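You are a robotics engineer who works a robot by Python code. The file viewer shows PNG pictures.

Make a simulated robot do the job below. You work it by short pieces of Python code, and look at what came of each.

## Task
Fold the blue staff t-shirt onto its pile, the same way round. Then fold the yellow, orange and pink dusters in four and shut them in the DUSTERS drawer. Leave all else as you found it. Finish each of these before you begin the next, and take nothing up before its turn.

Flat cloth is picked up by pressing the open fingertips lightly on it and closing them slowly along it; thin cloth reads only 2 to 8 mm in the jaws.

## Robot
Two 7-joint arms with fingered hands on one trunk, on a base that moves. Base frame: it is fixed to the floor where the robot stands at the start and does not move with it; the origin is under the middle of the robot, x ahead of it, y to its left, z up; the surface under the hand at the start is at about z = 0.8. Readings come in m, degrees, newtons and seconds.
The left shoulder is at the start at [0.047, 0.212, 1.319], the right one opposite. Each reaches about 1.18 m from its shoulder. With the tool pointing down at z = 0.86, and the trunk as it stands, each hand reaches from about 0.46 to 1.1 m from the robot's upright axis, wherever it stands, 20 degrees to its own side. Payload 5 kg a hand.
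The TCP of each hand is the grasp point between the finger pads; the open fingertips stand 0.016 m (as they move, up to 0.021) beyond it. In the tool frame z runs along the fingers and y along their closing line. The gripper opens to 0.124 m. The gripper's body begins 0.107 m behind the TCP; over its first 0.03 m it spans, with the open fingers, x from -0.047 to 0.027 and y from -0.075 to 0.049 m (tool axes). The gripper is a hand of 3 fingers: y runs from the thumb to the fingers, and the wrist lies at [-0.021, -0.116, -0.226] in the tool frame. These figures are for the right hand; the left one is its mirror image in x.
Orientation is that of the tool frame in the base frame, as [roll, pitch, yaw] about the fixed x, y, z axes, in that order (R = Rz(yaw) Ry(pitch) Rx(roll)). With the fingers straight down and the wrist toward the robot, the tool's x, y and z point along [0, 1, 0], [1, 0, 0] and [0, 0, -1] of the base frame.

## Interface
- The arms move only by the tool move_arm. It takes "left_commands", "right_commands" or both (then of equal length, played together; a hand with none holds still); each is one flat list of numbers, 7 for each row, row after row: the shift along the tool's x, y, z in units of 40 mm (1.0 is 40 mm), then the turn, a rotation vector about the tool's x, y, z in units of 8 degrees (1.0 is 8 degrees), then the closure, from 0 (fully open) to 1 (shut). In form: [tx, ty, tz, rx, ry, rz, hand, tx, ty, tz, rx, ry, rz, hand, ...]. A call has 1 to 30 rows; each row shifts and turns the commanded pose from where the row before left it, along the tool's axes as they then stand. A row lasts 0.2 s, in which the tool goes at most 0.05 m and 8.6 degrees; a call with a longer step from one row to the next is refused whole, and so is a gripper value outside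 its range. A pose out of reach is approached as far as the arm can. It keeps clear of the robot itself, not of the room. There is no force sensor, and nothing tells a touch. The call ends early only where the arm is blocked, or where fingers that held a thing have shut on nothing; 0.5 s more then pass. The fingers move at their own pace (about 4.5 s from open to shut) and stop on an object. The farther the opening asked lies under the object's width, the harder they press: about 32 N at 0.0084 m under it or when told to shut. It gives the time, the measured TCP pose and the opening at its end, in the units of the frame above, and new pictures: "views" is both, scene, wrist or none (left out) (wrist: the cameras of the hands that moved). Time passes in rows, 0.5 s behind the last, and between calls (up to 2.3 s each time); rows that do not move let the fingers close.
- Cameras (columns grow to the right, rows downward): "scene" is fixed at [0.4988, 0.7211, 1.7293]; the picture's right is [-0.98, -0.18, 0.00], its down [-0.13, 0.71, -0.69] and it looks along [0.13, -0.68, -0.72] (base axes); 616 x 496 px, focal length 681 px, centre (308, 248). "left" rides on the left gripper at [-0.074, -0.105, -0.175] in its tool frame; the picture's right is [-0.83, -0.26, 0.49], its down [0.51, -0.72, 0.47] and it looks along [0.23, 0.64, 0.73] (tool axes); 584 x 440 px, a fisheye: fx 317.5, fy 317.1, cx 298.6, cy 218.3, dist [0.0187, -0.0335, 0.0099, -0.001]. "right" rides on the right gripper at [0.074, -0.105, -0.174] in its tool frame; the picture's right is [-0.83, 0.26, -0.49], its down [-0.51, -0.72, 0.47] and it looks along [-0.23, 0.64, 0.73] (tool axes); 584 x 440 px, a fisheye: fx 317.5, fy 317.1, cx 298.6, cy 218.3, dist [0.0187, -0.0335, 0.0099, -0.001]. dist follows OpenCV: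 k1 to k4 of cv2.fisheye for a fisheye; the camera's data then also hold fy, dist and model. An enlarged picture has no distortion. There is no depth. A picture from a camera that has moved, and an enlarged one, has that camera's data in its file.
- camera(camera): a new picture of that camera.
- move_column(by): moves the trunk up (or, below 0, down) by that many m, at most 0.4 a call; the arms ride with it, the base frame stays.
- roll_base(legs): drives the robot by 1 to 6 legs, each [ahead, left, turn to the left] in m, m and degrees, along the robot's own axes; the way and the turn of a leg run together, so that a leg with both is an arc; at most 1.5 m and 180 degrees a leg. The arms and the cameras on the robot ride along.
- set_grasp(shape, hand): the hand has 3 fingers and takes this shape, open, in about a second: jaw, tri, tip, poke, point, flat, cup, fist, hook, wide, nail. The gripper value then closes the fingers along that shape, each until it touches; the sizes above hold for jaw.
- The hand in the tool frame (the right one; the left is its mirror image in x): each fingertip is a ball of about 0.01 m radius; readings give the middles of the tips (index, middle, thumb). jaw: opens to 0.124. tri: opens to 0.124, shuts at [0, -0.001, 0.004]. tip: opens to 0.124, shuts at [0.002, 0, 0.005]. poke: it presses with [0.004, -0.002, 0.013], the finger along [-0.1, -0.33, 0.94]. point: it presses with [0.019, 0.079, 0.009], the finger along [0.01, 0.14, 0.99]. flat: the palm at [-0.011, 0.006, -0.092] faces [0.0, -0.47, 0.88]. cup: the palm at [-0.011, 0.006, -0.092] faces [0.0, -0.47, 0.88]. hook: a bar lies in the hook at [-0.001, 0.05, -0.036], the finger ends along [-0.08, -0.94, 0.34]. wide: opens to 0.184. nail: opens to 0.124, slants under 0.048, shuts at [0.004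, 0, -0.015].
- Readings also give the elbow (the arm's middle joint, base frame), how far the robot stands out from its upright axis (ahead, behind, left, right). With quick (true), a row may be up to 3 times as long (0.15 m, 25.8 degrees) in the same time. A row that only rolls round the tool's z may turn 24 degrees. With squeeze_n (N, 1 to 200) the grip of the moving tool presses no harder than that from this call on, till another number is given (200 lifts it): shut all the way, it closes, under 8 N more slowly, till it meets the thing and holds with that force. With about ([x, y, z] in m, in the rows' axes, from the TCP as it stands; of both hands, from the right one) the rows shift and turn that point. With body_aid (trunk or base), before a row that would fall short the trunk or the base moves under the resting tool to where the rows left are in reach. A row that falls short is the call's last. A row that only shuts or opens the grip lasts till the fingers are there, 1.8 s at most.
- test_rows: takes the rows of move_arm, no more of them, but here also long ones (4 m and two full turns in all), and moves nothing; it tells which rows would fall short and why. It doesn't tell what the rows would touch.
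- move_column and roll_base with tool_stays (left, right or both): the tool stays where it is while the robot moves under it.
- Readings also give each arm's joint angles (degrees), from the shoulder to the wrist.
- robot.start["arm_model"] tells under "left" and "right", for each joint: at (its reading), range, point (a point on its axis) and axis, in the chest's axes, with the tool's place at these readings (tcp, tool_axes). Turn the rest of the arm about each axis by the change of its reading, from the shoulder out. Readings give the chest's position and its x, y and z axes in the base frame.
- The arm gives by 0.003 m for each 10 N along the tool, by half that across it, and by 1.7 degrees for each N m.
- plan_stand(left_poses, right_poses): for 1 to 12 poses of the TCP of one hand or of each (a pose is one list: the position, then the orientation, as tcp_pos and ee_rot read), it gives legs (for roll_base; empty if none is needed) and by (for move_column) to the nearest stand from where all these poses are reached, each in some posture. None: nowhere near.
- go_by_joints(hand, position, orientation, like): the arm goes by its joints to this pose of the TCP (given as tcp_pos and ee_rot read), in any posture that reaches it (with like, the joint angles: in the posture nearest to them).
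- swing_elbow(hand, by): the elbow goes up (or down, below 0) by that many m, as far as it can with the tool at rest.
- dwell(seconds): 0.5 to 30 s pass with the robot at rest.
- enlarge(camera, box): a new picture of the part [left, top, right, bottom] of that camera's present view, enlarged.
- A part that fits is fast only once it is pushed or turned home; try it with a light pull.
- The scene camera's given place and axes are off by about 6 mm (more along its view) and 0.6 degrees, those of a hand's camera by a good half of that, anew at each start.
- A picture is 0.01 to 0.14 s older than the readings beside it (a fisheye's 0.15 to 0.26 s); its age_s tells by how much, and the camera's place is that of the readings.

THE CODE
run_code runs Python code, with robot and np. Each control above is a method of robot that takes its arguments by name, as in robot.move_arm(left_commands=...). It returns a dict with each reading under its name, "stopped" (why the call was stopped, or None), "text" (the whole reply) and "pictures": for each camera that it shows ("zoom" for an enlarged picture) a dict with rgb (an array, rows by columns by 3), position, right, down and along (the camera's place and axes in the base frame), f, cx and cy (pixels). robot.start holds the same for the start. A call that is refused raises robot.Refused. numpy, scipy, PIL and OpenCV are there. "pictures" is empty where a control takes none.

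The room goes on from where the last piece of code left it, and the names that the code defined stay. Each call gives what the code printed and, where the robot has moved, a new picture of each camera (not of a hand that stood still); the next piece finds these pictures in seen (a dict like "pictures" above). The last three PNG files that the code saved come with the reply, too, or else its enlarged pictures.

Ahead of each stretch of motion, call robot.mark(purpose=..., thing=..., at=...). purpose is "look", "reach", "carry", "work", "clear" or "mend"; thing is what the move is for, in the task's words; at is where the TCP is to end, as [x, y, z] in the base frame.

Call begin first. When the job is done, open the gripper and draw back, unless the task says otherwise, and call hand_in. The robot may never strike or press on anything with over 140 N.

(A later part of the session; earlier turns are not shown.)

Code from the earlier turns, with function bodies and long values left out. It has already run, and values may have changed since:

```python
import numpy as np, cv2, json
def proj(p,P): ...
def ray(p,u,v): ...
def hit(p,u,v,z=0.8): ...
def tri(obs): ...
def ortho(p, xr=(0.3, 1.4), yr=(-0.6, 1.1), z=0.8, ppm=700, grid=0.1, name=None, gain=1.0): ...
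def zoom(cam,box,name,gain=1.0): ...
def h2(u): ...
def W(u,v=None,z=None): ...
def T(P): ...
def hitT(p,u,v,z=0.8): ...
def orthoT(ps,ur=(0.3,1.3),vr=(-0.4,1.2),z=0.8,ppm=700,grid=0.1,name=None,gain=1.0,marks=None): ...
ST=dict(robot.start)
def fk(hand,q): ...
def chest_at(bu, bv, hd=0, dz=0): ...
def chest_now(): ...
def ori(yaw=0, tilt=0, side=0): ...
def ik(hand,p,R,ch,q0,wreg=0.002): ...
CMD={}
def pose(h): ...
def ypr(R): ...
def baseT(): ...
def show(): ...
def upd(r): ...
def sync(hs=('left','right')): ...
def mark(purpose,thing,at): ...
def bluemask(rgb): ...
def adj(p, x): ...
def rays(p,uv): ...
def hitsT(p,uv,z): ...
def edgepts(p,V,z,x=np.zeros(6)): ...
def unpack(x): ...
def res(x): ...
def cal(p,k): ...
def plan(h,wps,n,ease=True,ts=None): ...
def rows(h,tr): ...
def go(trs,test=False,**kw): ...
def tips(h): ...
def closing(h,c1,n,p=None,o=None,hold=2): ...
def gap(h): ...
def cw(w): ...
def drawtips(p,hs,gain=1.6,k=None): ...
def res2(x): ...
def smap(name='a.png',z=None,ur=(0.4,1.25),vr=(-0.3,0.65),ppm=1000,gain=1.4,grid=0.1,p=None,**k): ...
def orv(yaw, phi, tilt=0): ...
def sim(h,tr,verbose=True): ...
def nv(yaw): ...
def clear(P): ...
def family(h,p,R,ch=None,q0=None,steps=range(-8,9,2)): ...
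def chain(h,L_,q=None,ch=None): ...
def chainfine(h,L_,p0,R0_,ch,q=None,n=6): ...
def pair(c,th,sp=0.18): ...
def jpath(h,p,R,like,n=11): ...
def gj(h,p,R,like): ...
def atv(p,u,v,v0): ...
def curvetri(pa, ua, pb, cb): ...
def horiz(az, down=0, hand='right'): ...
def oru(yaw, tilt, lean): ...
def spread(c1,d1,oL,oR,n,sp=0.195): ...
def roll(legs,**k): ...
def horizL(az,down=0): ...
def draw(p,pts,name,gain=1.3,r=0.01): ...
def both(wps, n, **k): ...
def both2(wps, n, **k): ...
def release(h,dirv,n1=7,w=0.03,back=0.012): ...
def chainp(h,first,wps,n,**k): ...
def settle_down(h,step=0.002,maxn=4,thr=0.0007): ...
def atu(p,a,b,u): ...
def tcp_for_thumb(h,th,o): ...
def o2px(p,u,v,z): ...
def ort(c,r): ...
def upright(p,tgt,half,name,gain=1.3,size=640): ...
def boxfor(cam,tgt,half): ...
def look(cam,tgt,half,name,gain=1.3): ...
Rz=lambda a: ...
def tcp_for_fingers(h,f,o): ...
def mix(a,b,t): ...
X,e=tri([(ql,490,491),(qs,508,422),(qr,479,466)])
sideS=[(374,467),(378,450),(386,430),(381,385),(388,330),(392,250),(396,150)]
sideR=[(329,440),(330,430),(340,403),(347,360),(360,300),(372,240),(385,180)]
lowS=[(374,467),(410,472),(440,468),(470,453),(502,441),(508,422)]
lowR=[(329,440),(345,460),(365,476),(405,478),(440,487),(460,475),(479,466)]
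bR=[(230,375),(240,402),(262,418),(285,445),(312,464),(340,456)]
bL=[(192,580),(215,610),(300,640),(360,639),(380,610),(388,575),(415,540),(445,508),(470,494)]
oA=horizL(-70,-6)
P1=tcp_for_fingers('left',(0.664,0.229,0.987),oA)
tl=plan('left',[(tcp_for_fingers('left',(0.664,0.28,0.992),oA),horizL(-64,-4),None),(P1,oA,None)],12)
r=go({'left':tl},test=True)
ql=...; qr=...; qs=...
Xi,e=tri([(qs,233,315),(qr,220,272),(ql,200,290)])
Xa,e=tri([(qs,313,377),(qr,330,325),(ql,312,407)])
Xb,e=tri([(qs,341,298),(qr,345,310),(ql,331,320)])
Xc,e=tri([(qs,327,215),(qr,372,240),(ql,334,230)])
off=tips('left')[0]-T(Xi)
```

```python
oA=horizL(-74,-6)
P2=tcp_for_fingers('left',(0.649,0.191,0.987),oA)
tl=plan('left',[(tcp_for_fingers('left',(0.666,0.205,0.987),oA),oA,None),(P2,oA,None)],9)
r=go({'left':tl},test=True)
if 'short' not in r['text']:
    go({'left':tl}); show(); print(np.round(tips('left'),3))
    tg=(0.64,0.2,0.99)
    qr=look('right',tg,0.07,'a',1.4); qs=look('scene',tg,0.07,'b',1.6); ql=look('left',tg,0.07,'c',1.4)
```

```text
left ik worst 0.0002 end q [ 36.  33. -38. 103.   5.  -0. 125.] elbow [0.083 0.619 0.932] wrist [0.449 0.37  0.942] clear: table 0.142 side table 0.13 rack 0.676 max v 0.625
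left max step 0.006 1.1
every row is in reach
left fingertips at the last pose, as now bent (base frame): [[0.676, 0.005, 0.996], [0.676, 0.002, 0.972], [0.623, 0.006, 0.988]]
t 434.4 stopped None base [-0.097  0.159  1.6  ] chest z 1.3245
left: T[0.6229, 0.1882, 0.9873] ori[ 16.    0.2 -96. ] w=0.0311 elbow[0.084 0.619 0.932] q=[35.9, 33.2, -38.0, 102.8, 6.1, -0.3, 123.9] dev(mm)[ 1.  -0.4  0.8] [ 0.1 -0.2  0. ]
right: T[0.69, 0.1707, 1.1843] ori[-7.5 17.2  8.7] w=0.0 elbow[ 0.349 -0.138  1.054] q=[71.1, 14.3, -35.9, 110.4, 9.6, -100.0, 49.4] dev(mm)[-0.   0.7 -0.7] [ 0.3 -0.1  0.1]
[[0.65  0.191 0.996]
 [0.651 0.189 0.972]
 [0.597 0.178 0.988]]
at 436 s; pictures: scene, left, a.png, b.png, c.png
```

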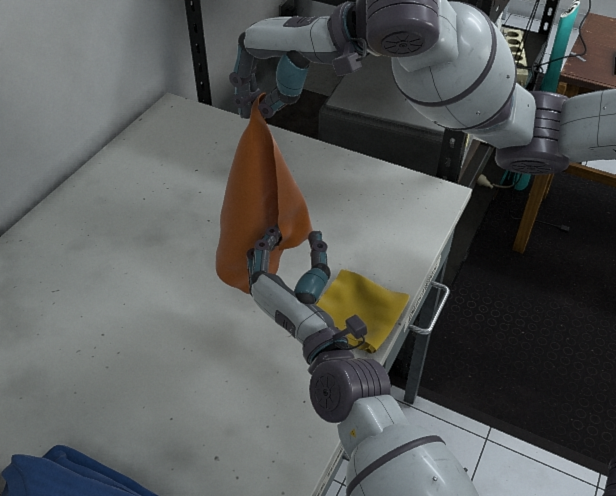

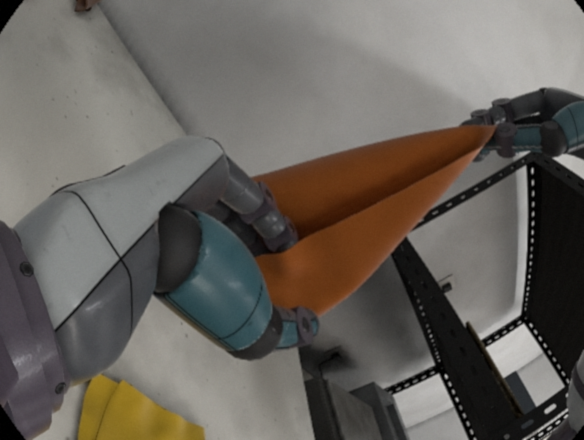

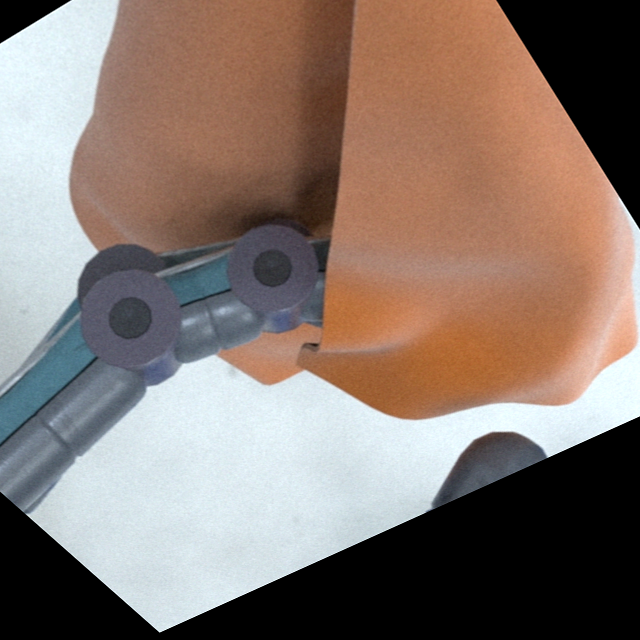

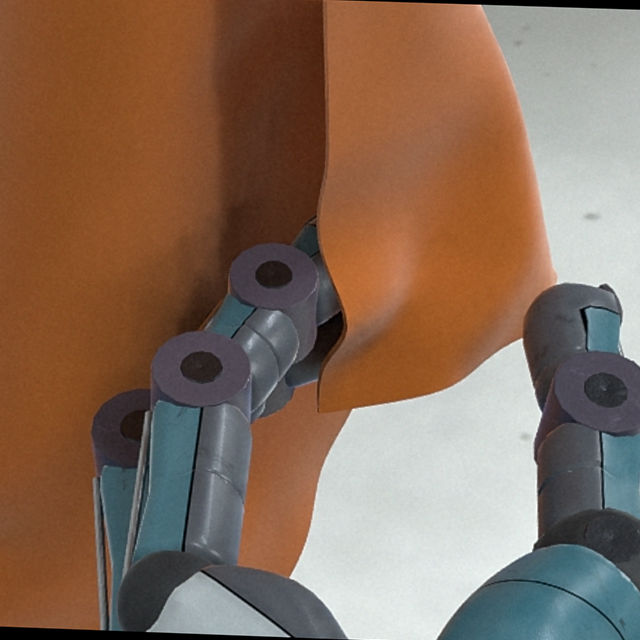

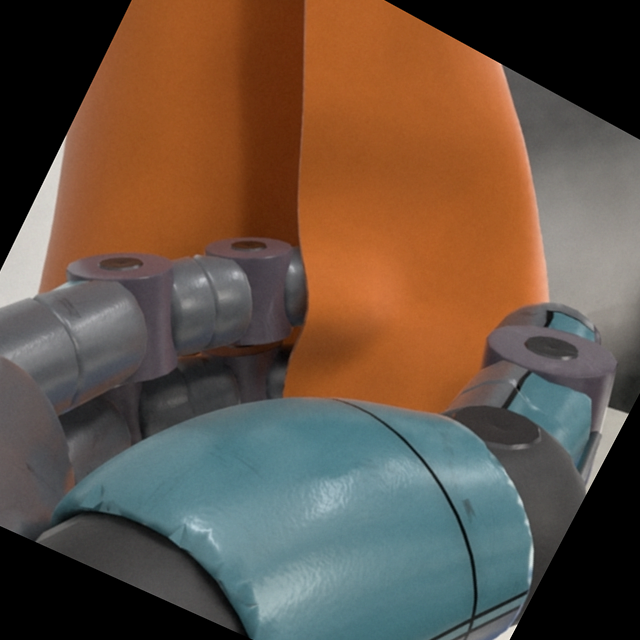

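```python
P3=CMD['left'][0]+np.array([0.001,0.002,0])
mark('reach','orange duster',P3)
go({'left':closing('left',1.0,9,p=P3,hold=3)}); show(); print(gap('left'),gap('right'),np.linalg.norm(pose('left')[0]-pose('right')[0]))
qr=look('right',tg,0.07,'a',1.4); qs=look('scene',tg,0.07,'b',1.6); ql=look('left',tg,0.07,'c',1.4)
```

```text
t 440.0 stopped None base [-0.097  0.159  1.6  ] chest z 1.3245
left: T[0.6236, 0.1895, 0.9876] ori[ 16.    0.1 -96. ] w=0.0011 elbow[0.085 0.619 0.933] q=[36.0, 33.3, -38.0, 102.7, 6.2, -0.1, 124.0] dev(mm)[ 0.7 -1.   1.1] [ 0.  -0.1  0. ]
right: T[0.69, 0.1708, 1.1839] ori[-7.4 17.2  8.6] w=0.0 elbow[ 0.349 -0.138  1.053] q=[71.1, 14.3, -35.9, 110.4, 9.6, -100.0, 49.4] dev(mm)[ 0.   0.8 -1.1] [ 0.2 -0.1  0.2]
[0.018 0.018] [0.016 0.016] 0.20807948000703957
at 443 s; pictures: scene, left, a.png, b.png, c.png
```

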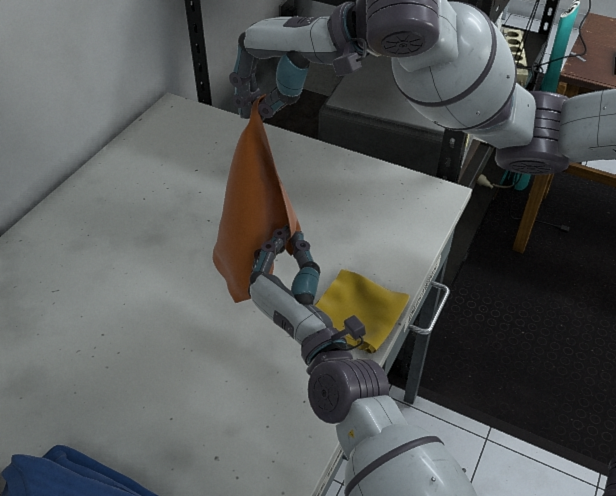

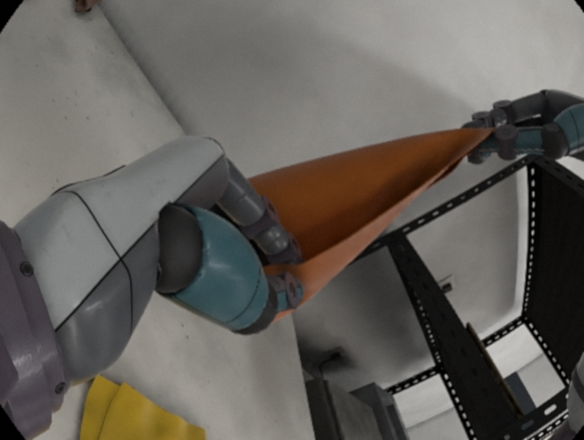

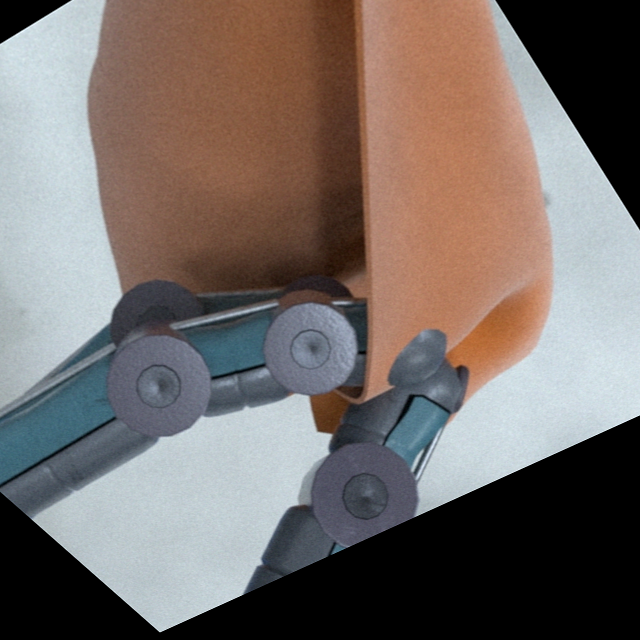

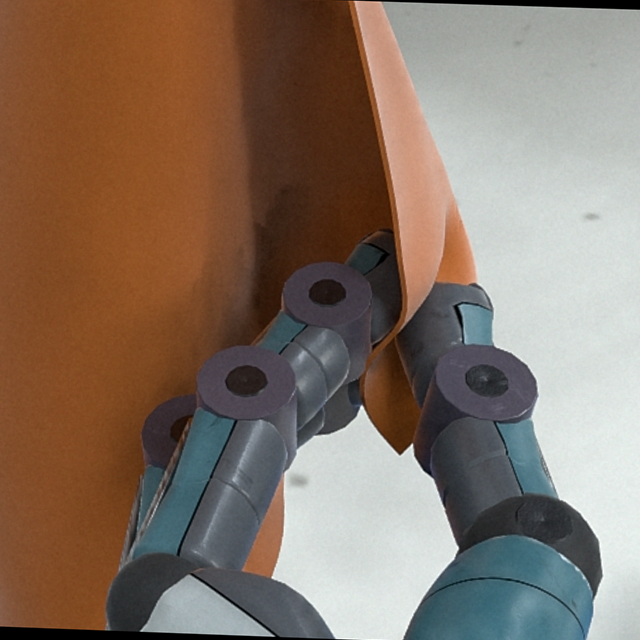

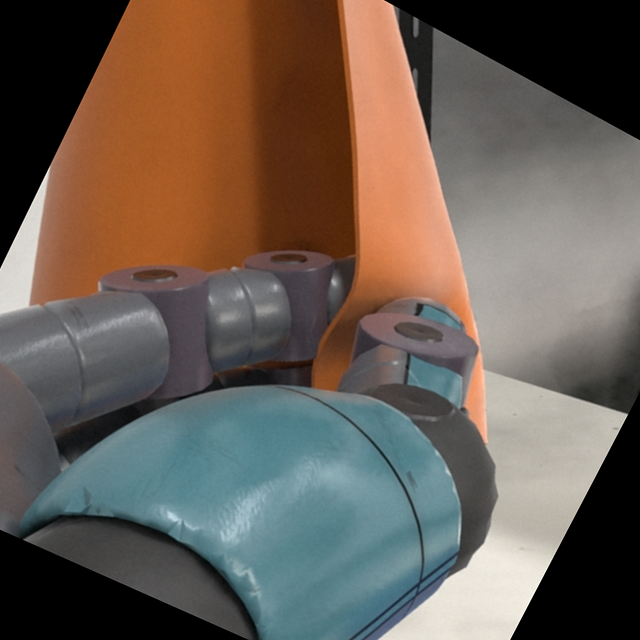

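```python
oL=oru(-5,18,-22); oR=oru(5,18,22)
trs=spread((0.635,0.30,1.11),(0,1,0),oL,oR,24,0.205)
r=go(trs,test=True)
if 'short' not in r['text']:
    mark('work','orange duster',trs['left'][-1][0])
    go({h:t+[t[-1]]*4 for h,t in trs.items()}); show(); print(gap('left'),gap('right'))
    pl=zoom('left',[260,150,584,440],'a',1.3); pr=zoom('right',[0,160,330,440],'b',1.2)
```

```text
left ik worst 0.0001 end q [101.  68. -88. 118.  42. -39.  77.] elbow [0.138 0.809 1.291] wrist [0.458 0.504 1.262] clear: table 0.148 side table 0.14 rack 0.686 max v 0.809
right ik worst 0.0001 end q [ 55.  17. -32. 120.  14. -84.  52.] elbow [ 0.261 -0.167  0.964] wrist [0.458 0.096 1.262] clear: table 0.242 side table 0.669 rack 0.215 max v 0.137
left max step 0.013 3.9
right max step 0.006 0.9
every row is in reach
left fingertips at the last pose, as now bent (base frame): [[0.731, 0.2, 1.113], [0.735, 0.221, 1.104], [0.721, 0.213, 1.11]]
right fingertips at the last pose, as now bent (base frame): [[0.676, 0.02, 1.111], [0.666, 0.002, 1.102], [0.661, 0.016, 1.106]]
t 448.8 stopped None base [-0.097  0.159  1.6  ] chest z 1.3237
left: T[0.635, 0.4018, 1.111] ori[  2.5  18.5 -23.3] w=0.0006 elbow[0.14  0.809 1.3  ] q=[104.5, 68.4, -91.8, 118.6, 41.9, -38.1, 78.8] dev(mm)[-0.  -0.7  1. ] [-0.1  0.   0.1]
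right: T[0.6347, 0.1982, 1.1091] ori[-2.3 18.4 23.1] w=0.0 elbow[ 0.261 -0.167  0.963] q=[55.5, 17.1, -31.6, 119.8, 14.3, -83.6, 51.8] dev(mm)[-0.3  0.7 -0.9] [-0.   0.1  0.1]
[0.016 0.017] [0.016 0.016]
a (584, 584, 3) {'position': array([0.566, 0.249, 1.258]), 'right': array([-0.425, -0.883, -0.2  ]), 'down': array([-0.406,  0.383, -0.829]), 'along': array([ 0.809, -0.272, -0.522]), 'f': 237.9, 'cx': 73.7, 'cy': 73.7, 'age_s': 0.244}
b (584, 584, 3) {'position': array([0.513, 0.064, 1.255]), 'right': array([-0.1  , -0.974,  0.202]), 'down': array([-0.549, -0.115, -0.828]), 'along': array([ 0.83 , -0.194, -0.523]), 'f': 241.3, 'cx': 517.4, 'cy': 66.2, 'age_s': 0.239}
at 450 s; pictures: scene, right, left, a.png, b.png
```

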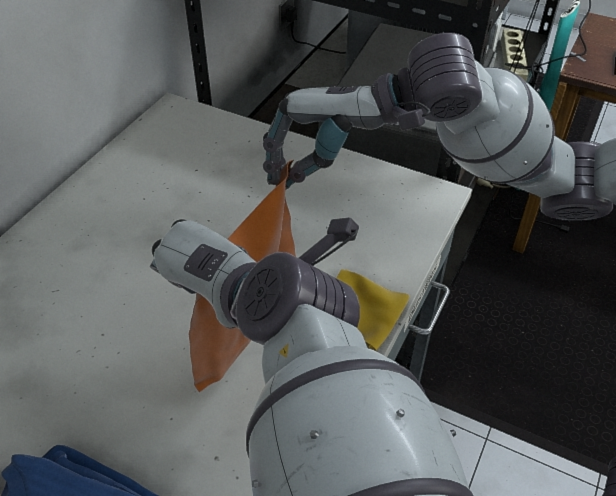

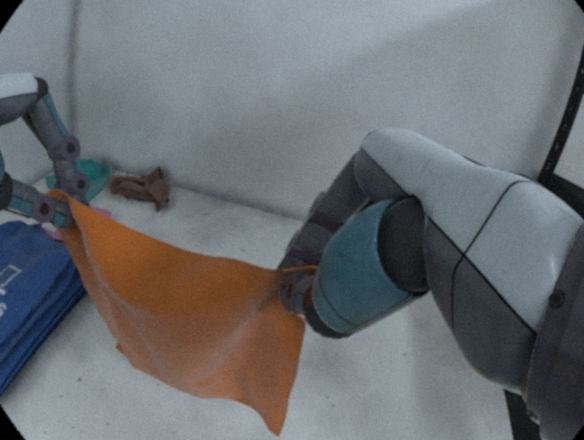

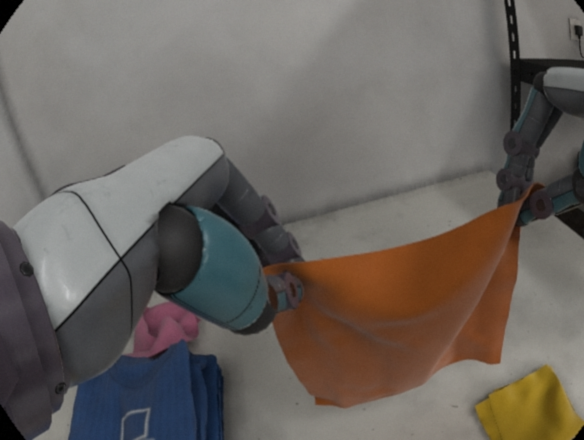

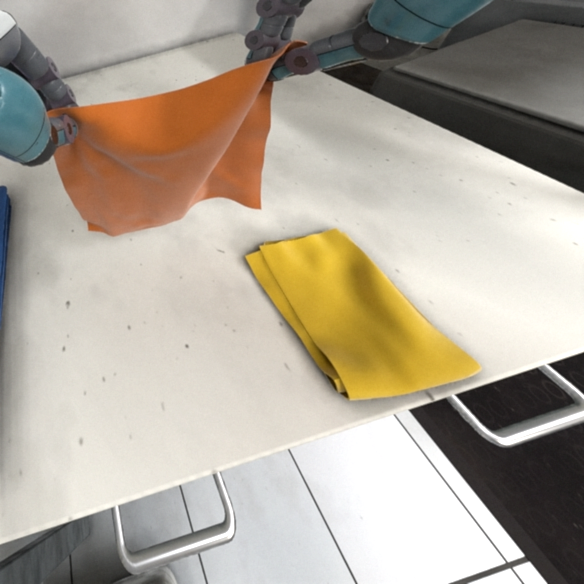

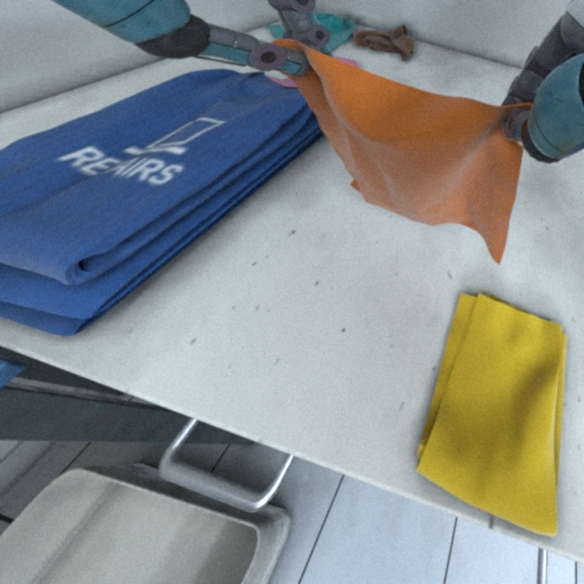

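```python
L=cal(pl,'left'); R_=cal(pr,'right')
X,e=tri([(L,261,208),(R_,499,263)]); print('C',T(X),np.round(e,4))
X,e=tri([(L,88,230),(R_,351,183)]); print('D',T(X),np.round(e,4))
ps=zoom('scene',[170,140,330,400],'c',1.5); S=cal(ps,'scene')
topL=[(55,112),(80,106),(120,100),(160,95),(200,84),(240,68),(275,52),(300,42)]
for uv in ((320,50),(350,68),(390,84),(430,93),(470,99),(505,105)): print(uv,curvetri(R_,uv,L,topL))
```

```text
C [0.62 0.17 0.87] [0.005 0.005]
D [0.665 0.419 0.859] [0.003 0.003]
c (496, 616, 3) {'position': array([0.499, 0.721, 1.729]), 'right': array([-0.983, -0.185,  0.   ]), 'down': array([-0.133,  0.709, -0.692]), 'along': array([ 0.128, -0.68 , -0.722]), 'f': 1299.9, 'cx': 418.6, 'cy': 206.0, 'age_s': 0.046}
(320, 50) (array([0.611, 0.352, 1.143]), np.float64(0.0))
(350, 68) (array([0.589, 0.307, 1.156]), np.float64(0.0014))
(390, 84) (array([0.607, 0.293, 1.138]), np.float64(0.0034))
(430, 93) (array([0.632, 0.275, 1.115]), np.float64(0.0031))
(470, 99) (array([0.669, 0.25 , 1.085]), np.float64(0.0013))
(505, 105) (array([0.855, 0.224, 0.924]), np.float64(0.0))
at 450 s; pictures: c.png
```

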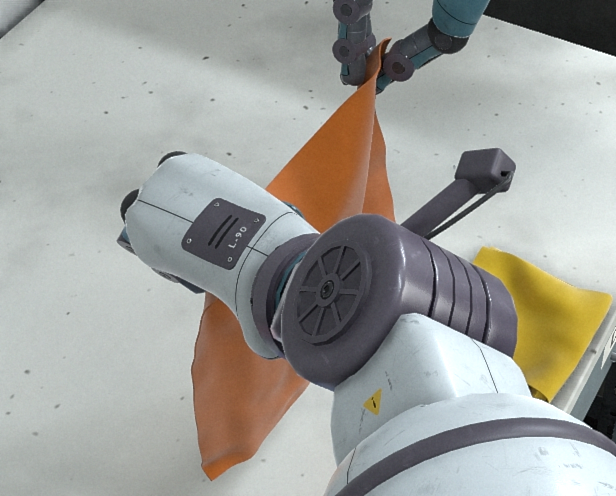

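```python
trs=both([(0.675,0.315,1.05,0.218,15,20,None),(0.745,0.32,0.995,0.221,12,18,None),(0.84,0.32,0.925,0.221,15,18,None)],20)
r=go(trs,test=True)
if 'short' not in r['text']:
    mark('work','orange duster',trs['left'][-1][0])
    go(trs); show(); print(gap('left'),gap('right'))
    pl=zoom('left',[240,150,584,440],'a',1.2); pr=zoom('right',[0,160,340,440],'b',1.1)
    orthoT([cal(pl,'left')],ur=(0.6,0.95),vr=(0.1,0.55),z=0.803,ppm=1400,grid=0.05,name='c.png',gain=1.2)
```

```text
left ik worst 0.0002 end q [  99.   45. -101.   74.   56.  -18.   59.] elbow [0.292 0.693 1.244] wrist [0.672 0.523 1.093] clear: table 0.293 side table 0.298 rack 0.812 max v 0.808
right ik worst 0.0002 end q [ 62.  11. -36.  76.  16. -54.  41.] elbow [ 0.305 -0.11   0.991] wrist [0.672 0.117 1.093] clear: table 0.221 side table 0.548 rack 0.255 max v 0.117
left max step 0.019 0.8
right max step 0.018 0.8
every row is in reach
left fingertips at the last pose, as now bent (base frame): [[0.935, 0.17, 0.927], [0.94, 0.192, 0.921], [0.925, 0.184, 0.925]]
right fingertips at the last pose, as now bent (base frame): [[0.876, -0.025, 0.925], [0.867, -0.043, 0.918], [0.861, -0.029, 0.922]]
t 454.0 stopped None base [-0.097  0.159  1.6  ] chest z 1.324
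left: T[0.8402, 0.4292, 0.9259] ori[ -0.1  15.7 -18.8] w=0.0006 elbow[0.294 0.692 1.247] q=[99.0, 44.5, -102.0, 74.2, 56.7, -17.1, 58.4] dev(mm)[ 0.2 -1.3  0.9] [-0.2  0.1 -0.2]
right: T[0.8399, 0.2095, 0.9249] ori[-0.1 15.8 18.9] w=0.0 elbow[ 0.305 -0.11   0.991] q=[62.1, 10.7, -35.7, 76.3, 15.7, -53.5, 41.2] dev(mm)[-0.1  0.  -0.1] [ 0.3 -0.   0. ]
[0.016 0.017] [0.016 0.016]
a (584, 584, 3) {'position': array([0.776, 0.21 , 1.08 ]), 'right': array([-0.451, -0.853, -0.262]), 'down': array([-0.419,  0.461, -0.782]), 'along': array([ 0.788, -0.243, -0.566]), 'f': 237.9, 'cx': 73.7, 'cy': 73.7, 'age_s': 0.222}
b (584, 584, 3) {'position': array([0.722, 0.025, 1.077]), 'right': array([-0.068, -0.963,  0.262]), 'down': array([-0.597, -0.171, -0.784]), 'along': array([ 0.799, -0.21 , -0.564]), 'f': 241.3, 'cx': 517.4, 'cy': 66.2, 'age_s': 0.218}
at 454 s; pictures: scene, right, left, a.png, b.png, c.png
```

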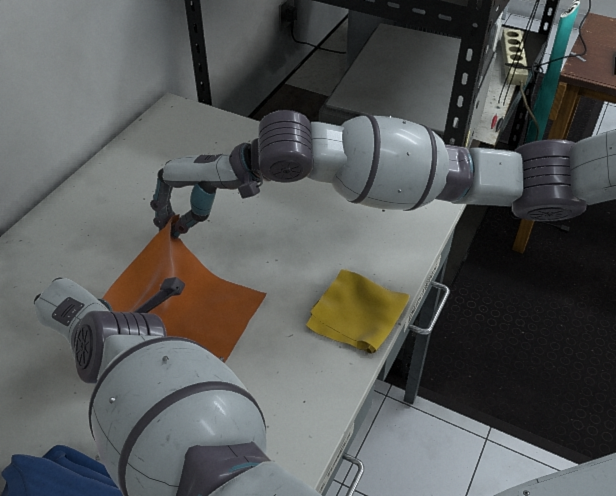

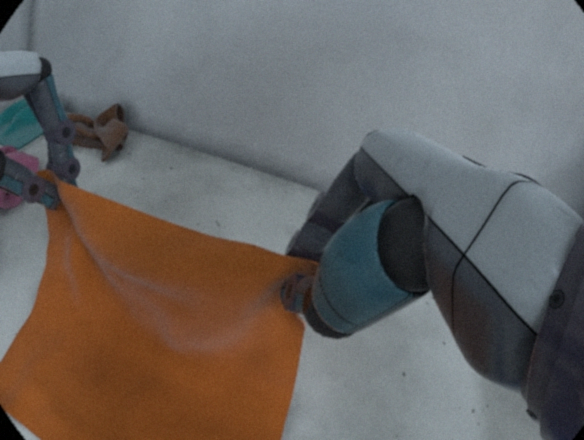

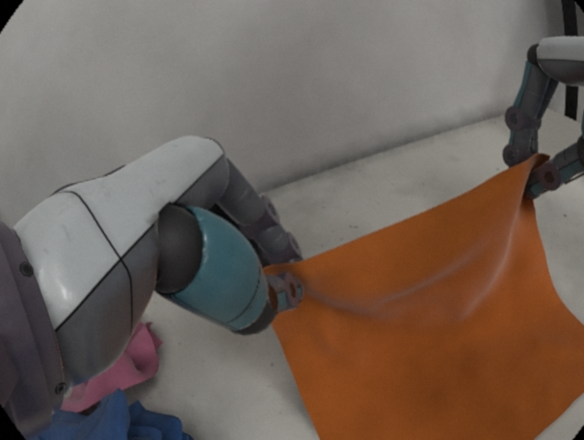

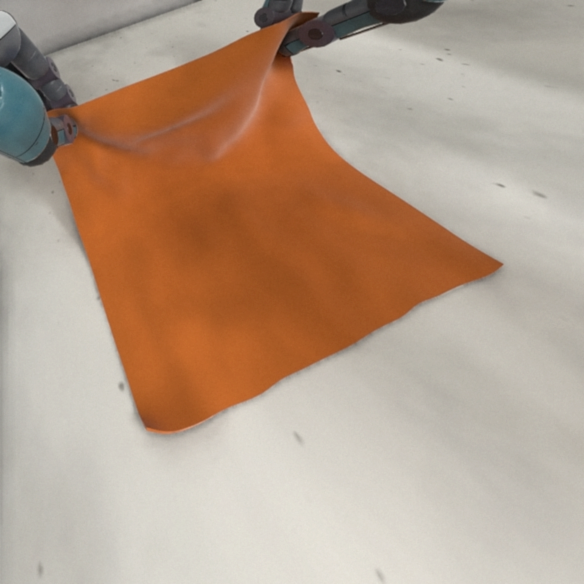

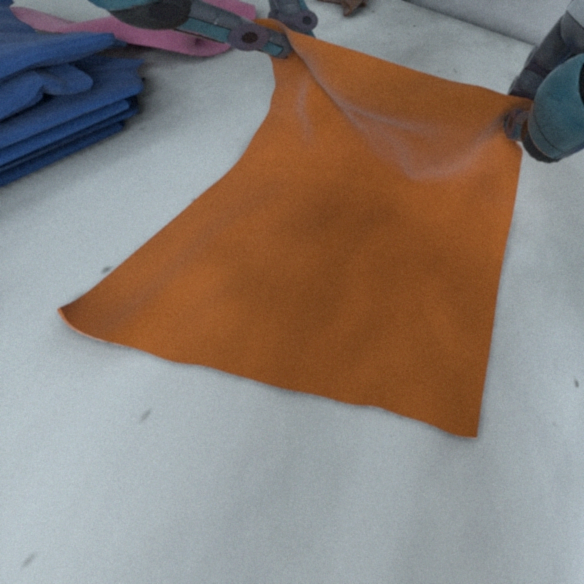

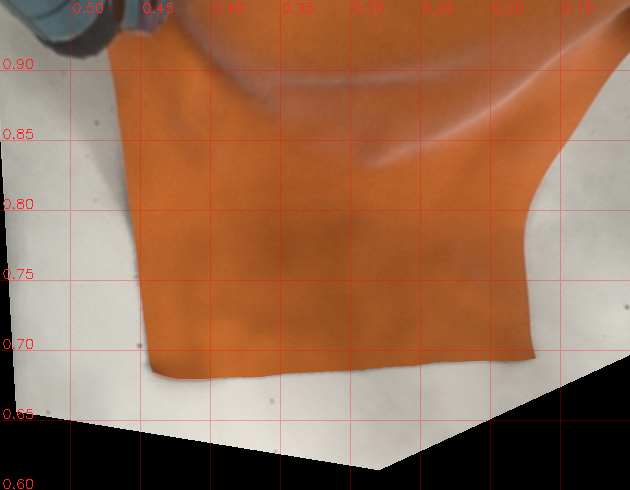

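```python
L=cal(pl,'left'); R_=cal(pr,'right')
for n,a,b in (('C',(503,265),(477,437)),('D',(147,428),(60,310))):
    X,e=tri([(L,*a),(R_,*b)]); print(n,T(X),np.round(e,4))
def fold1(endL,endR,yw,n=16,lean=11):
    out={}
    for h,s,E in(('left',1,endL),('right',-1,endR)):
        p0=CMD[h][0]; E=np.array(E); l=[]
        for f,z,tl,ln,yy in((0.36,0.906,20,14,0.4),(0.73,0.868,26,12,0.8),(1,0.834,30,lean,1)):
            p=p0+(E-p0)*f; p[2]=z; l.append((p,Rz(yw*yy)@oru(-4*s,tl,-ln*s),None))
        out[h]=plan(h,l,n)
    return out
trs=fold1((0.691,0.416,0),(0.724,0.194,0),4)
r=go(trs,test=True)
if 'short' not in r['text']:
    mark('work','orange duster',trs['left'][-1][0])
    go(trs); show(); print(gap('left'),gap('right'))
    pl=zoom('left',[240,130,584,400],'a',1.2); ps=zoom('scene',[80,230,300,430],'b',1.4)
    orthoT([cal(ps,'scene')],ur=(0.6,0.9),vr=(0.1,0.5),z=0.807,ppm=1600,grid=0.05,name='c.png',gain=1.4)
```

```text
C [0.689 0.172 0.808] [0.004 0.004]
D [0.681 0.44  0.806] [0.004 0.004]
left ik worst 0.0002 end q [ 63.  53. -73. 100. -15. -39. 100.] elbow [0.158 0.74  1.098] wrist [0.476 0.463 0.962] clear: table 0.162 side table 0.197 rack 0.768 max v 0.74
right ik worst 0.0001 end q [ 42.  15. -37.  93. -12. -43.  51.] elbow [ 0.168 -0.147  0.897] wrist [0.518 0.118 0.962] clear: table 0.146 side table 0.49 rack 0.261 max v 0.124
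left max step 0.014 1.5
right max step 0.012 1.3
every row is in reach
left fingertips at the last pose, as now bent (base frame): [[0.789, 0.199, 0.838], [0.792, 0.221, 0.834], [0.778, 0.211, 0.834]]
right fingertips at the last pose, as now bent (base frame): [[0.76, -0.008, 0.836], [0.752, -0.027, 0.83], [0.746, -0.012, 0.83]]
t 457.9 stopped None base [-0.097  0.159  1.6  ] chest z 1.3243
left: T[0.6907, 0.415, 0.8348] ori[  6.5  30.2 -12.9] w=0.0007 elbow[0.157 0.739 1.097] q=[62.5, 53.1, -72.8, 100.2, -15.0, -39.1, 100.0] dev(mm)[-0.3 -1.   0.8] [-0.1 -0.   0.1]
right: T[0.7241, 0.1944, 0.8334] ori[ 1.6 30.3 12.8] w=0.0 elbow[ 0.168 -0.147  0.898] q=[41.7, 14.8, -36.9, 93.0, -12.0, -43.1, 51.7] dev(mm)[ 0.1  0.4 -0.6] [ 0.  -0.1  0. ]
[0.016 0.017] [0.017 0.016]
a (584, 584, 3) {'position': array([0.591, 0.206, 0.944]), 'right': array([-0.226, -0.895, -0.385]), 'down': array([-0.269,  0.438, -0.858]), 'along': array([ 0.936, -0.09 , -0.339]), 'f': 329.2, 'cx': 68.9, 'cy': 195.0, 'age_s': 0.247}
b (496, 616, 3) {'position': array([0.499, 0.721, 1.729]), 'right': array([-0.983, -0.185,  0.   ]), 'down': array([-0.133,  0.709, -0.692]), 'along': array([ 0.128, -0.68 , -0.722]), 'f': 1689.8, 'cx': 600.6, 'cy': 44.6, 'age_s': 0.016}
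at 458 s; pictures: scene, right, left, a.png, b.png, c.png
```

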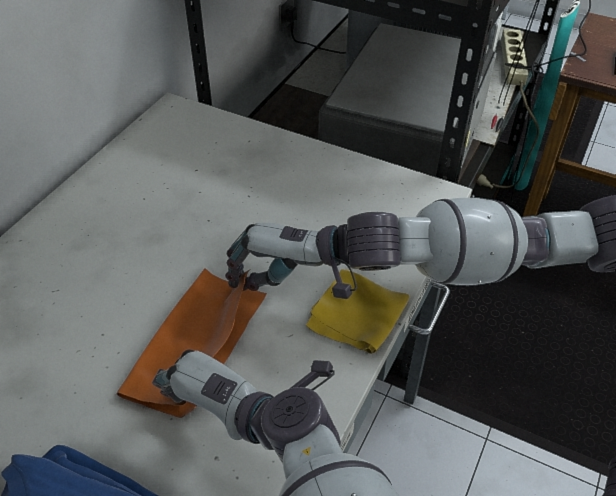

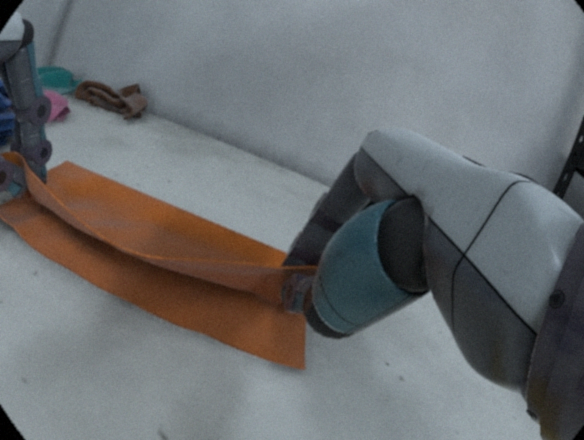

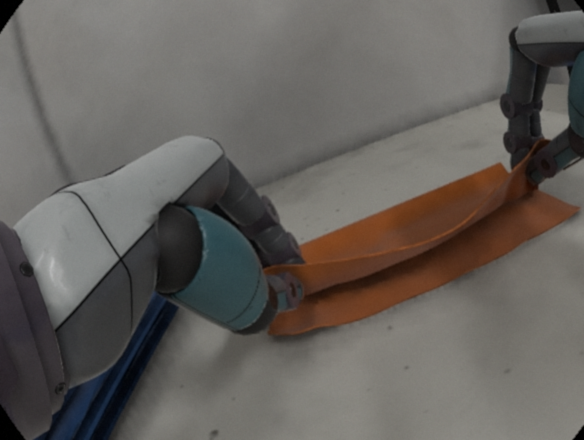

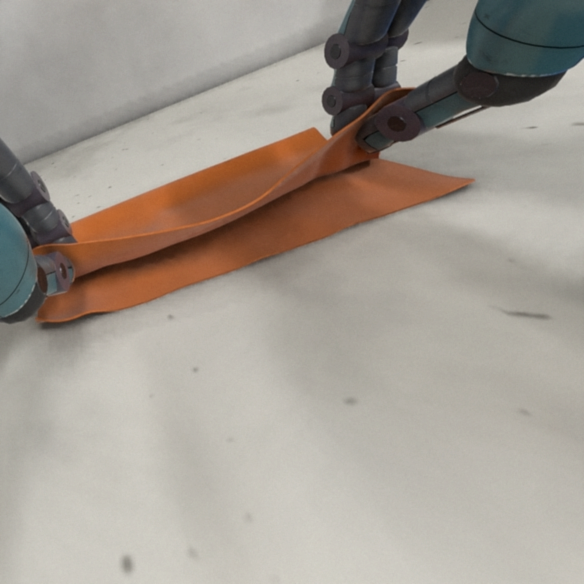

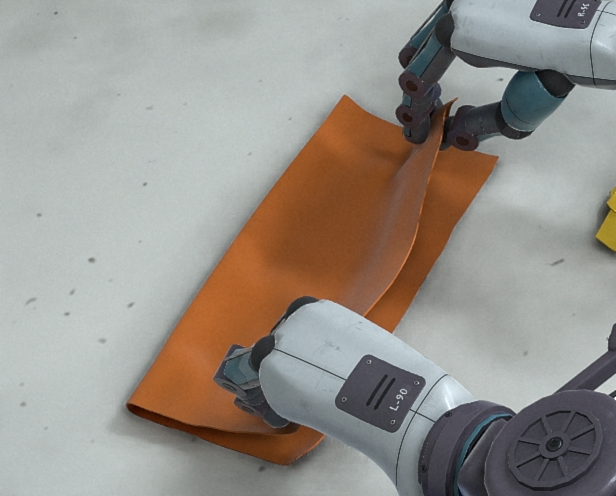

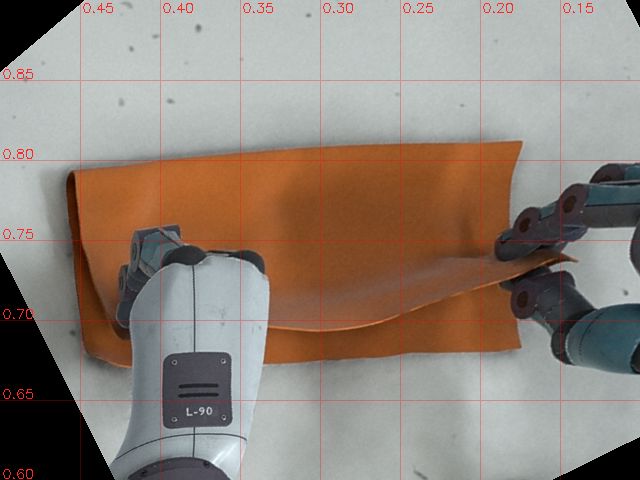

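```python
dv=np.array([-np.cos(np.radians(4)),-np.sin(np.radians(4)),0])
a=release('left',dv,7,0.03,-0.004); p=a[-1][0]
oW=ori(-3,68)
tl=chainp('left',a,[(p+dv*0.045+[0,0,0.012],None,None),((0.56,0.39,0.885),ori(0,38),cw(0.05)),((0.42,0.33,0.875),ori(-3,58),None),((0.395,0.31,0.825),oW,None)],23,ts=[0.22,0.5,0.82,1])
a=release('right',dv,7,0.03,0.006); p=a[-1][0]
tr=chainp('right',a,[(p+dv*0.045+[0,0,0.012],None,None),((0.66,0.20,0.895),ori(20,18),0.0),((0.70,0.25,0.915),ori(60,6),0.0),((0.735,0.305,0.875),ori(93,1.2),0.0)],23,ts=[0.22,0.45,0.75,1])
r=go({'left':tl,'right':tr},test=True)
print([np.round(P[3],2).tolist() for P in sim('left',tl,verbose=False)[6::4]])
```

```text
left ik worst 0.0001 end q [ 35.  51. -84. 115. -88. -80. 117.] elbow [0.03  0.723 1.003] wrist [0.144 0.345 0.802] clear: table 0.162 side table 0.113 rack 0.734 max v 0.774
right ik worst 0.0001 end q [ 81.   5. -57.  49.  83. -71. -62.] elbow [ 0.39  -0.054  1.111] wrist [0.763 0.186 1.098] clear: table 0.146 side table 0.49 rack 0.189 max v 0.186
left max step 0.03 3.5
right max step 0.015 7.8
every row is in reach
left fingertips at the last pose, as now bent (base frame): [[0.472, 0.178, 0.834], [0.476, 0.201, 0.832], [0.466, 0.19, 0.824]]
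right fingertips at the last pose, as now bent (base frame): [[0.789, 0.102, 0.871], [0.807, 0.092, 0.872], [0.792, 0.087, 0.873]]
[[0.16, 0.74, 1.1], [0.15, 0.75, 1.1], [0.12, 0.76, 1.11], [0.09, 0.77, 1.1], [0.05, 0.77, 1.07], [0.03, 0.74, 1.03]]
at 458 s; pictures: scene
```

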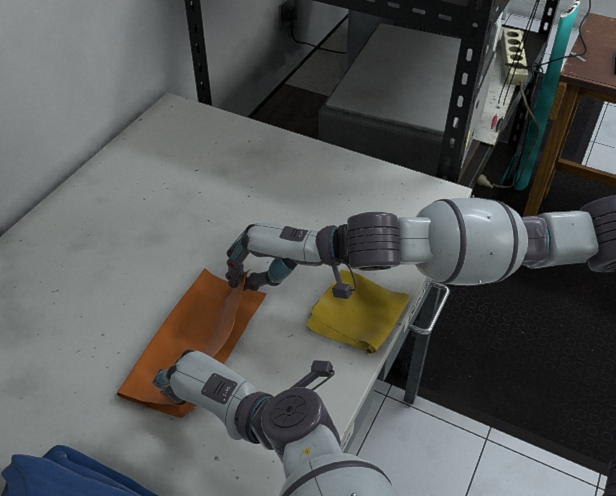

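```python
mark('clear','orange duster',tr[-1][0])
go({'left':tl,'right':tr}); show()
ps=zoom('scene',[80,230,300,430],'b',1.4)
orthoT([cal(ps,'scene')],ur=(0.6,0.9),vr=(0.1,0.5),z=0.807,ppm=1600,grid=0.05,name='c.png',gain=1.4)
pr=zoom('right',[100,150,400,440],'a',1.3)
```

```text
t 465.2 stopped None base [-0.097  0.159  1.6  ] chest z 1.3248
left: T[0.3959, 0.3088, 0.826] ori[-3.3 68.   0.5] w=0.0488 elbow[0.032 0.722 1.003] q=[35.7, 50.7, -84.8, 115.3, -87.9, -80.4, 116.4] dev(mm)[ 0.9 -1.2  1. ] [ 0.2 -0.   0.2]
right: T[0.7355, 0.3063, 0.8753] ori[93.2  1.4  0.2] w=0.1225 elbow[ 0.389 -0.049  1.109] q=[80.5, 4.7, -55.5, 47.9, 81.9, -72.1, -62.6] dev(mm)[0.5 1.3 0.3] [0.2 0.2 0.2]
b (496, 616, 3) {'position': array([0.499, 0.721, 1.729]), 'right': array([-0.983, -0.185,  0.   ]), 'down': array([-0.133,  0.709, -0.692]), 'along': array([ 0.128, -0.68 , -0.722]), 'f': 1689.8, 'cx': 600.6, 'cy': 44.6, 'age_s': 0.016}
a (584, 584, 3) {'position': array([ 0.696, -0.   ,  1.046]), 'right': array([0.867, 0.061, 0.495]), 'down': array([ 0.337, -0.804, -0.49 ]), 'along': array([ 0.368,  0.591, -0.718]), 'f': 443.7, 'cx': 406.0, 'cy': 120.8, 'age_s': 0.243}
at 465 s; pictures: scene, right, left, b.png, c.png, a.png
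```

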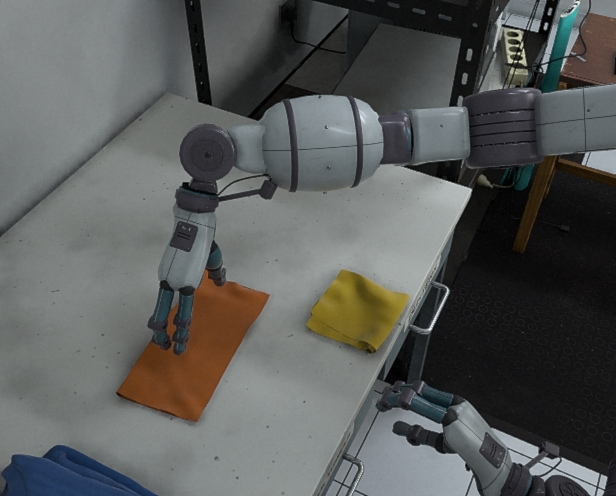

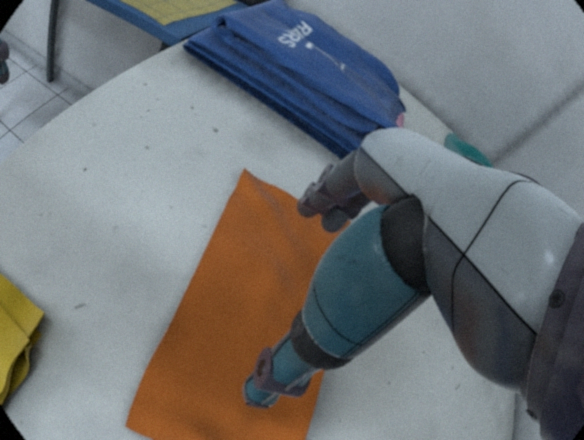

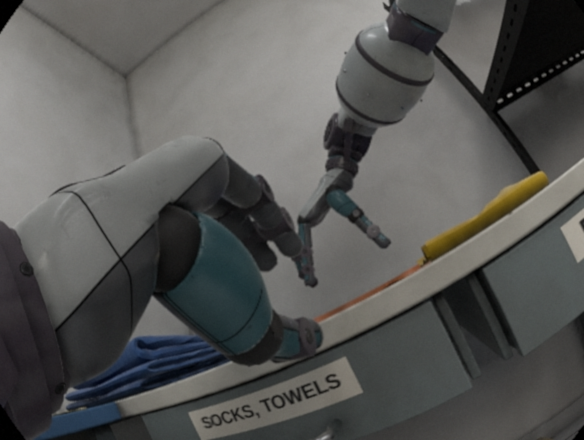

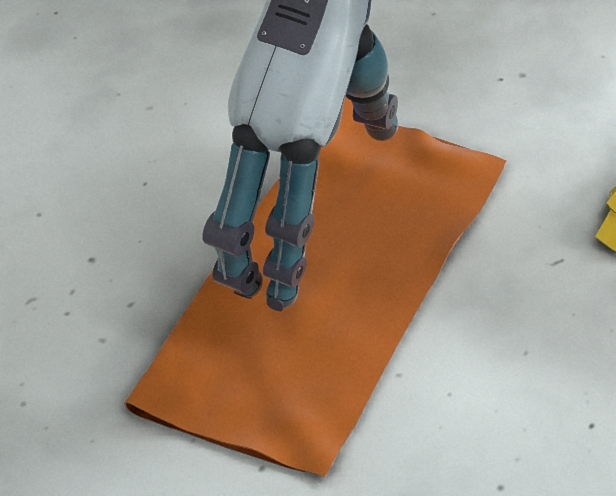

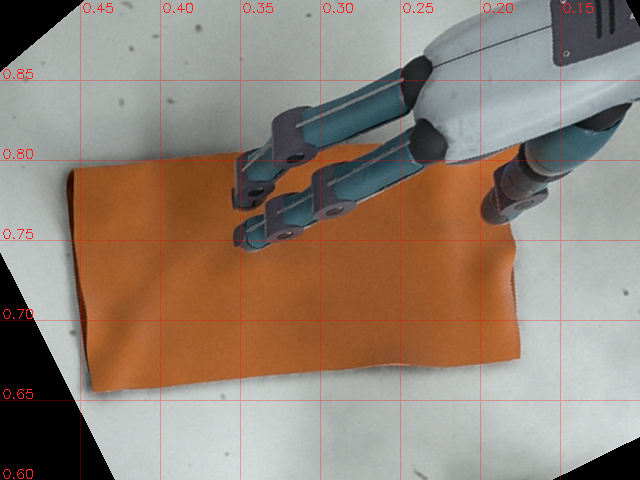

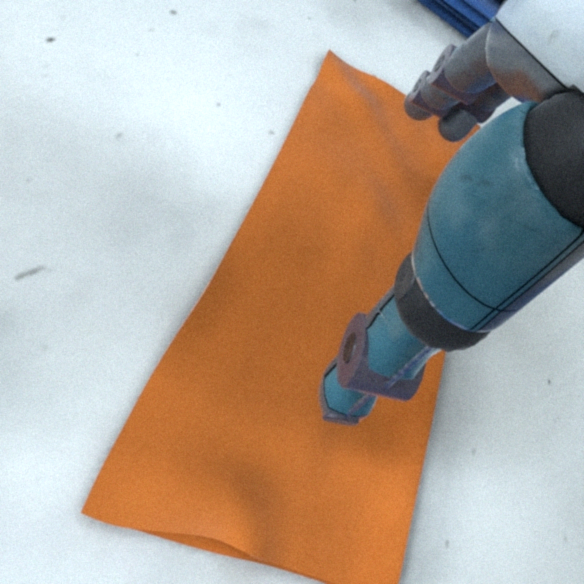

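```python
o=ori(94,1.0); Pc=np.array([0.733,0.312,0.8108])
a=plan('right',[(Pc+[0,0,0.03],o,None),(Pc,o,None)],8)
Pw=tcp_for_thumb('left',(0.436,0.311,0.781),oW)
tl=plan('left',[(Pw+[-0.02,0,0],oW,None),(Pw,oW,None)],8)
r=go({'left':tl,'right':a},test=True)
if 'short' not in r['text']:
    mark('reach','orange duster',Pc)
    go({'left':tl,'right':a}); show(); print(np.round(tips('left'),4),ST['left_fingertips'])
b=plan('right',[((0.728,0.314,0.8108),ori(55,0.9),None),((0.705,0.314,0.8110),ori(15,0.8),None),((0.66,0.312,0.8112),ori(-1,0.8),None),((0.605,0.311,0.8114),ori(-1,0.8),None)],28)
r=go({'right':b},test=True)
```

```text
left ik worst 0.0001 end q [ 39.  49. -83. 111. -85. -77. 119.] elbow [0.054 0.712 0.999] wrist [0.195 0.345 0.793] clear: table 0.245 side table 0.109 rack 0.712 max v 0.722
right ik worst 0.0001 end q [ 79.   1. -56.  40.  82. -69. -69.] elbow [ 0.38  -0.022  1.094] wrist [0.763 0.194 1.034] clear: table 0.234 side table 0.451 rack 0.275 max v 0.194
left max step 0.008 0.0
right max step 0.01 0.3
every row is in reach
left fingertips at the last pose, as now bent (base frame): [[0.528, 0.16, 0.847], [0.536, 0.183, 0.847], [0.505, 0.178, 0.782]]
right fingertips at the last pose, as now bent (base frame): [[0.798, 0.171, 0.808], [0.822, 0.166, 0.807], [0.776, 0.028, 0.807]]
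t 467.2 stopped None base [-0.097  0.159  1.6  ] chest z 1.3247
left: T[0.4462, 0.3094, 0.8165] ori[-2.9 67.9  0.3] w=0.0488 elbow[0.055 0.711 0.998] q=[38.9, 48.7, -83.1, 110.9, -85.0, -77.3, 118.6] dev(mm)[ 0.6 -1.3  0.5] [0.1 0.1 0.3]
right: T[0.7333, 0.3132, 0.8112] ori[93.8  1.2  0. ] w=0.1224 elbow[ 0.38  -0.019  1.093] q=[78.4, 1.2, -55.1, 39.8, 81.2, -69.1, -69.4] dev(mm)[0.3 1.2 0.4] [ 0.2  0.  -0.2]
[[0.463 0.299 0.846]
 [0.465 0.324 0.847]
 [0.437 0.31  0.782]] [[-0.0092, 0.0337, 0.0047], [0.0151, 0.0346, 0.0054], [-0.0002, -0.036, 0.0042]]
right ik worst 0.0002 end q [ 57.   9. -59.  92.   4. -86.  61.] elbow [ 0.269 -0.086  0.955] wrist [0.486 0.292 1.035] clear: table 0.204 side table 0.371 rack 0.251 max v 0.293
right max step 0.014 4.8
every row is in reach
right fingertips at the last pose, as now bent (base frame): [[0.739, 0.121, 0.808], [0.733, 0.097, 0.807], [0.599, 0.155, 0.807]]
at 467 s; pictures: scene, right, left
```

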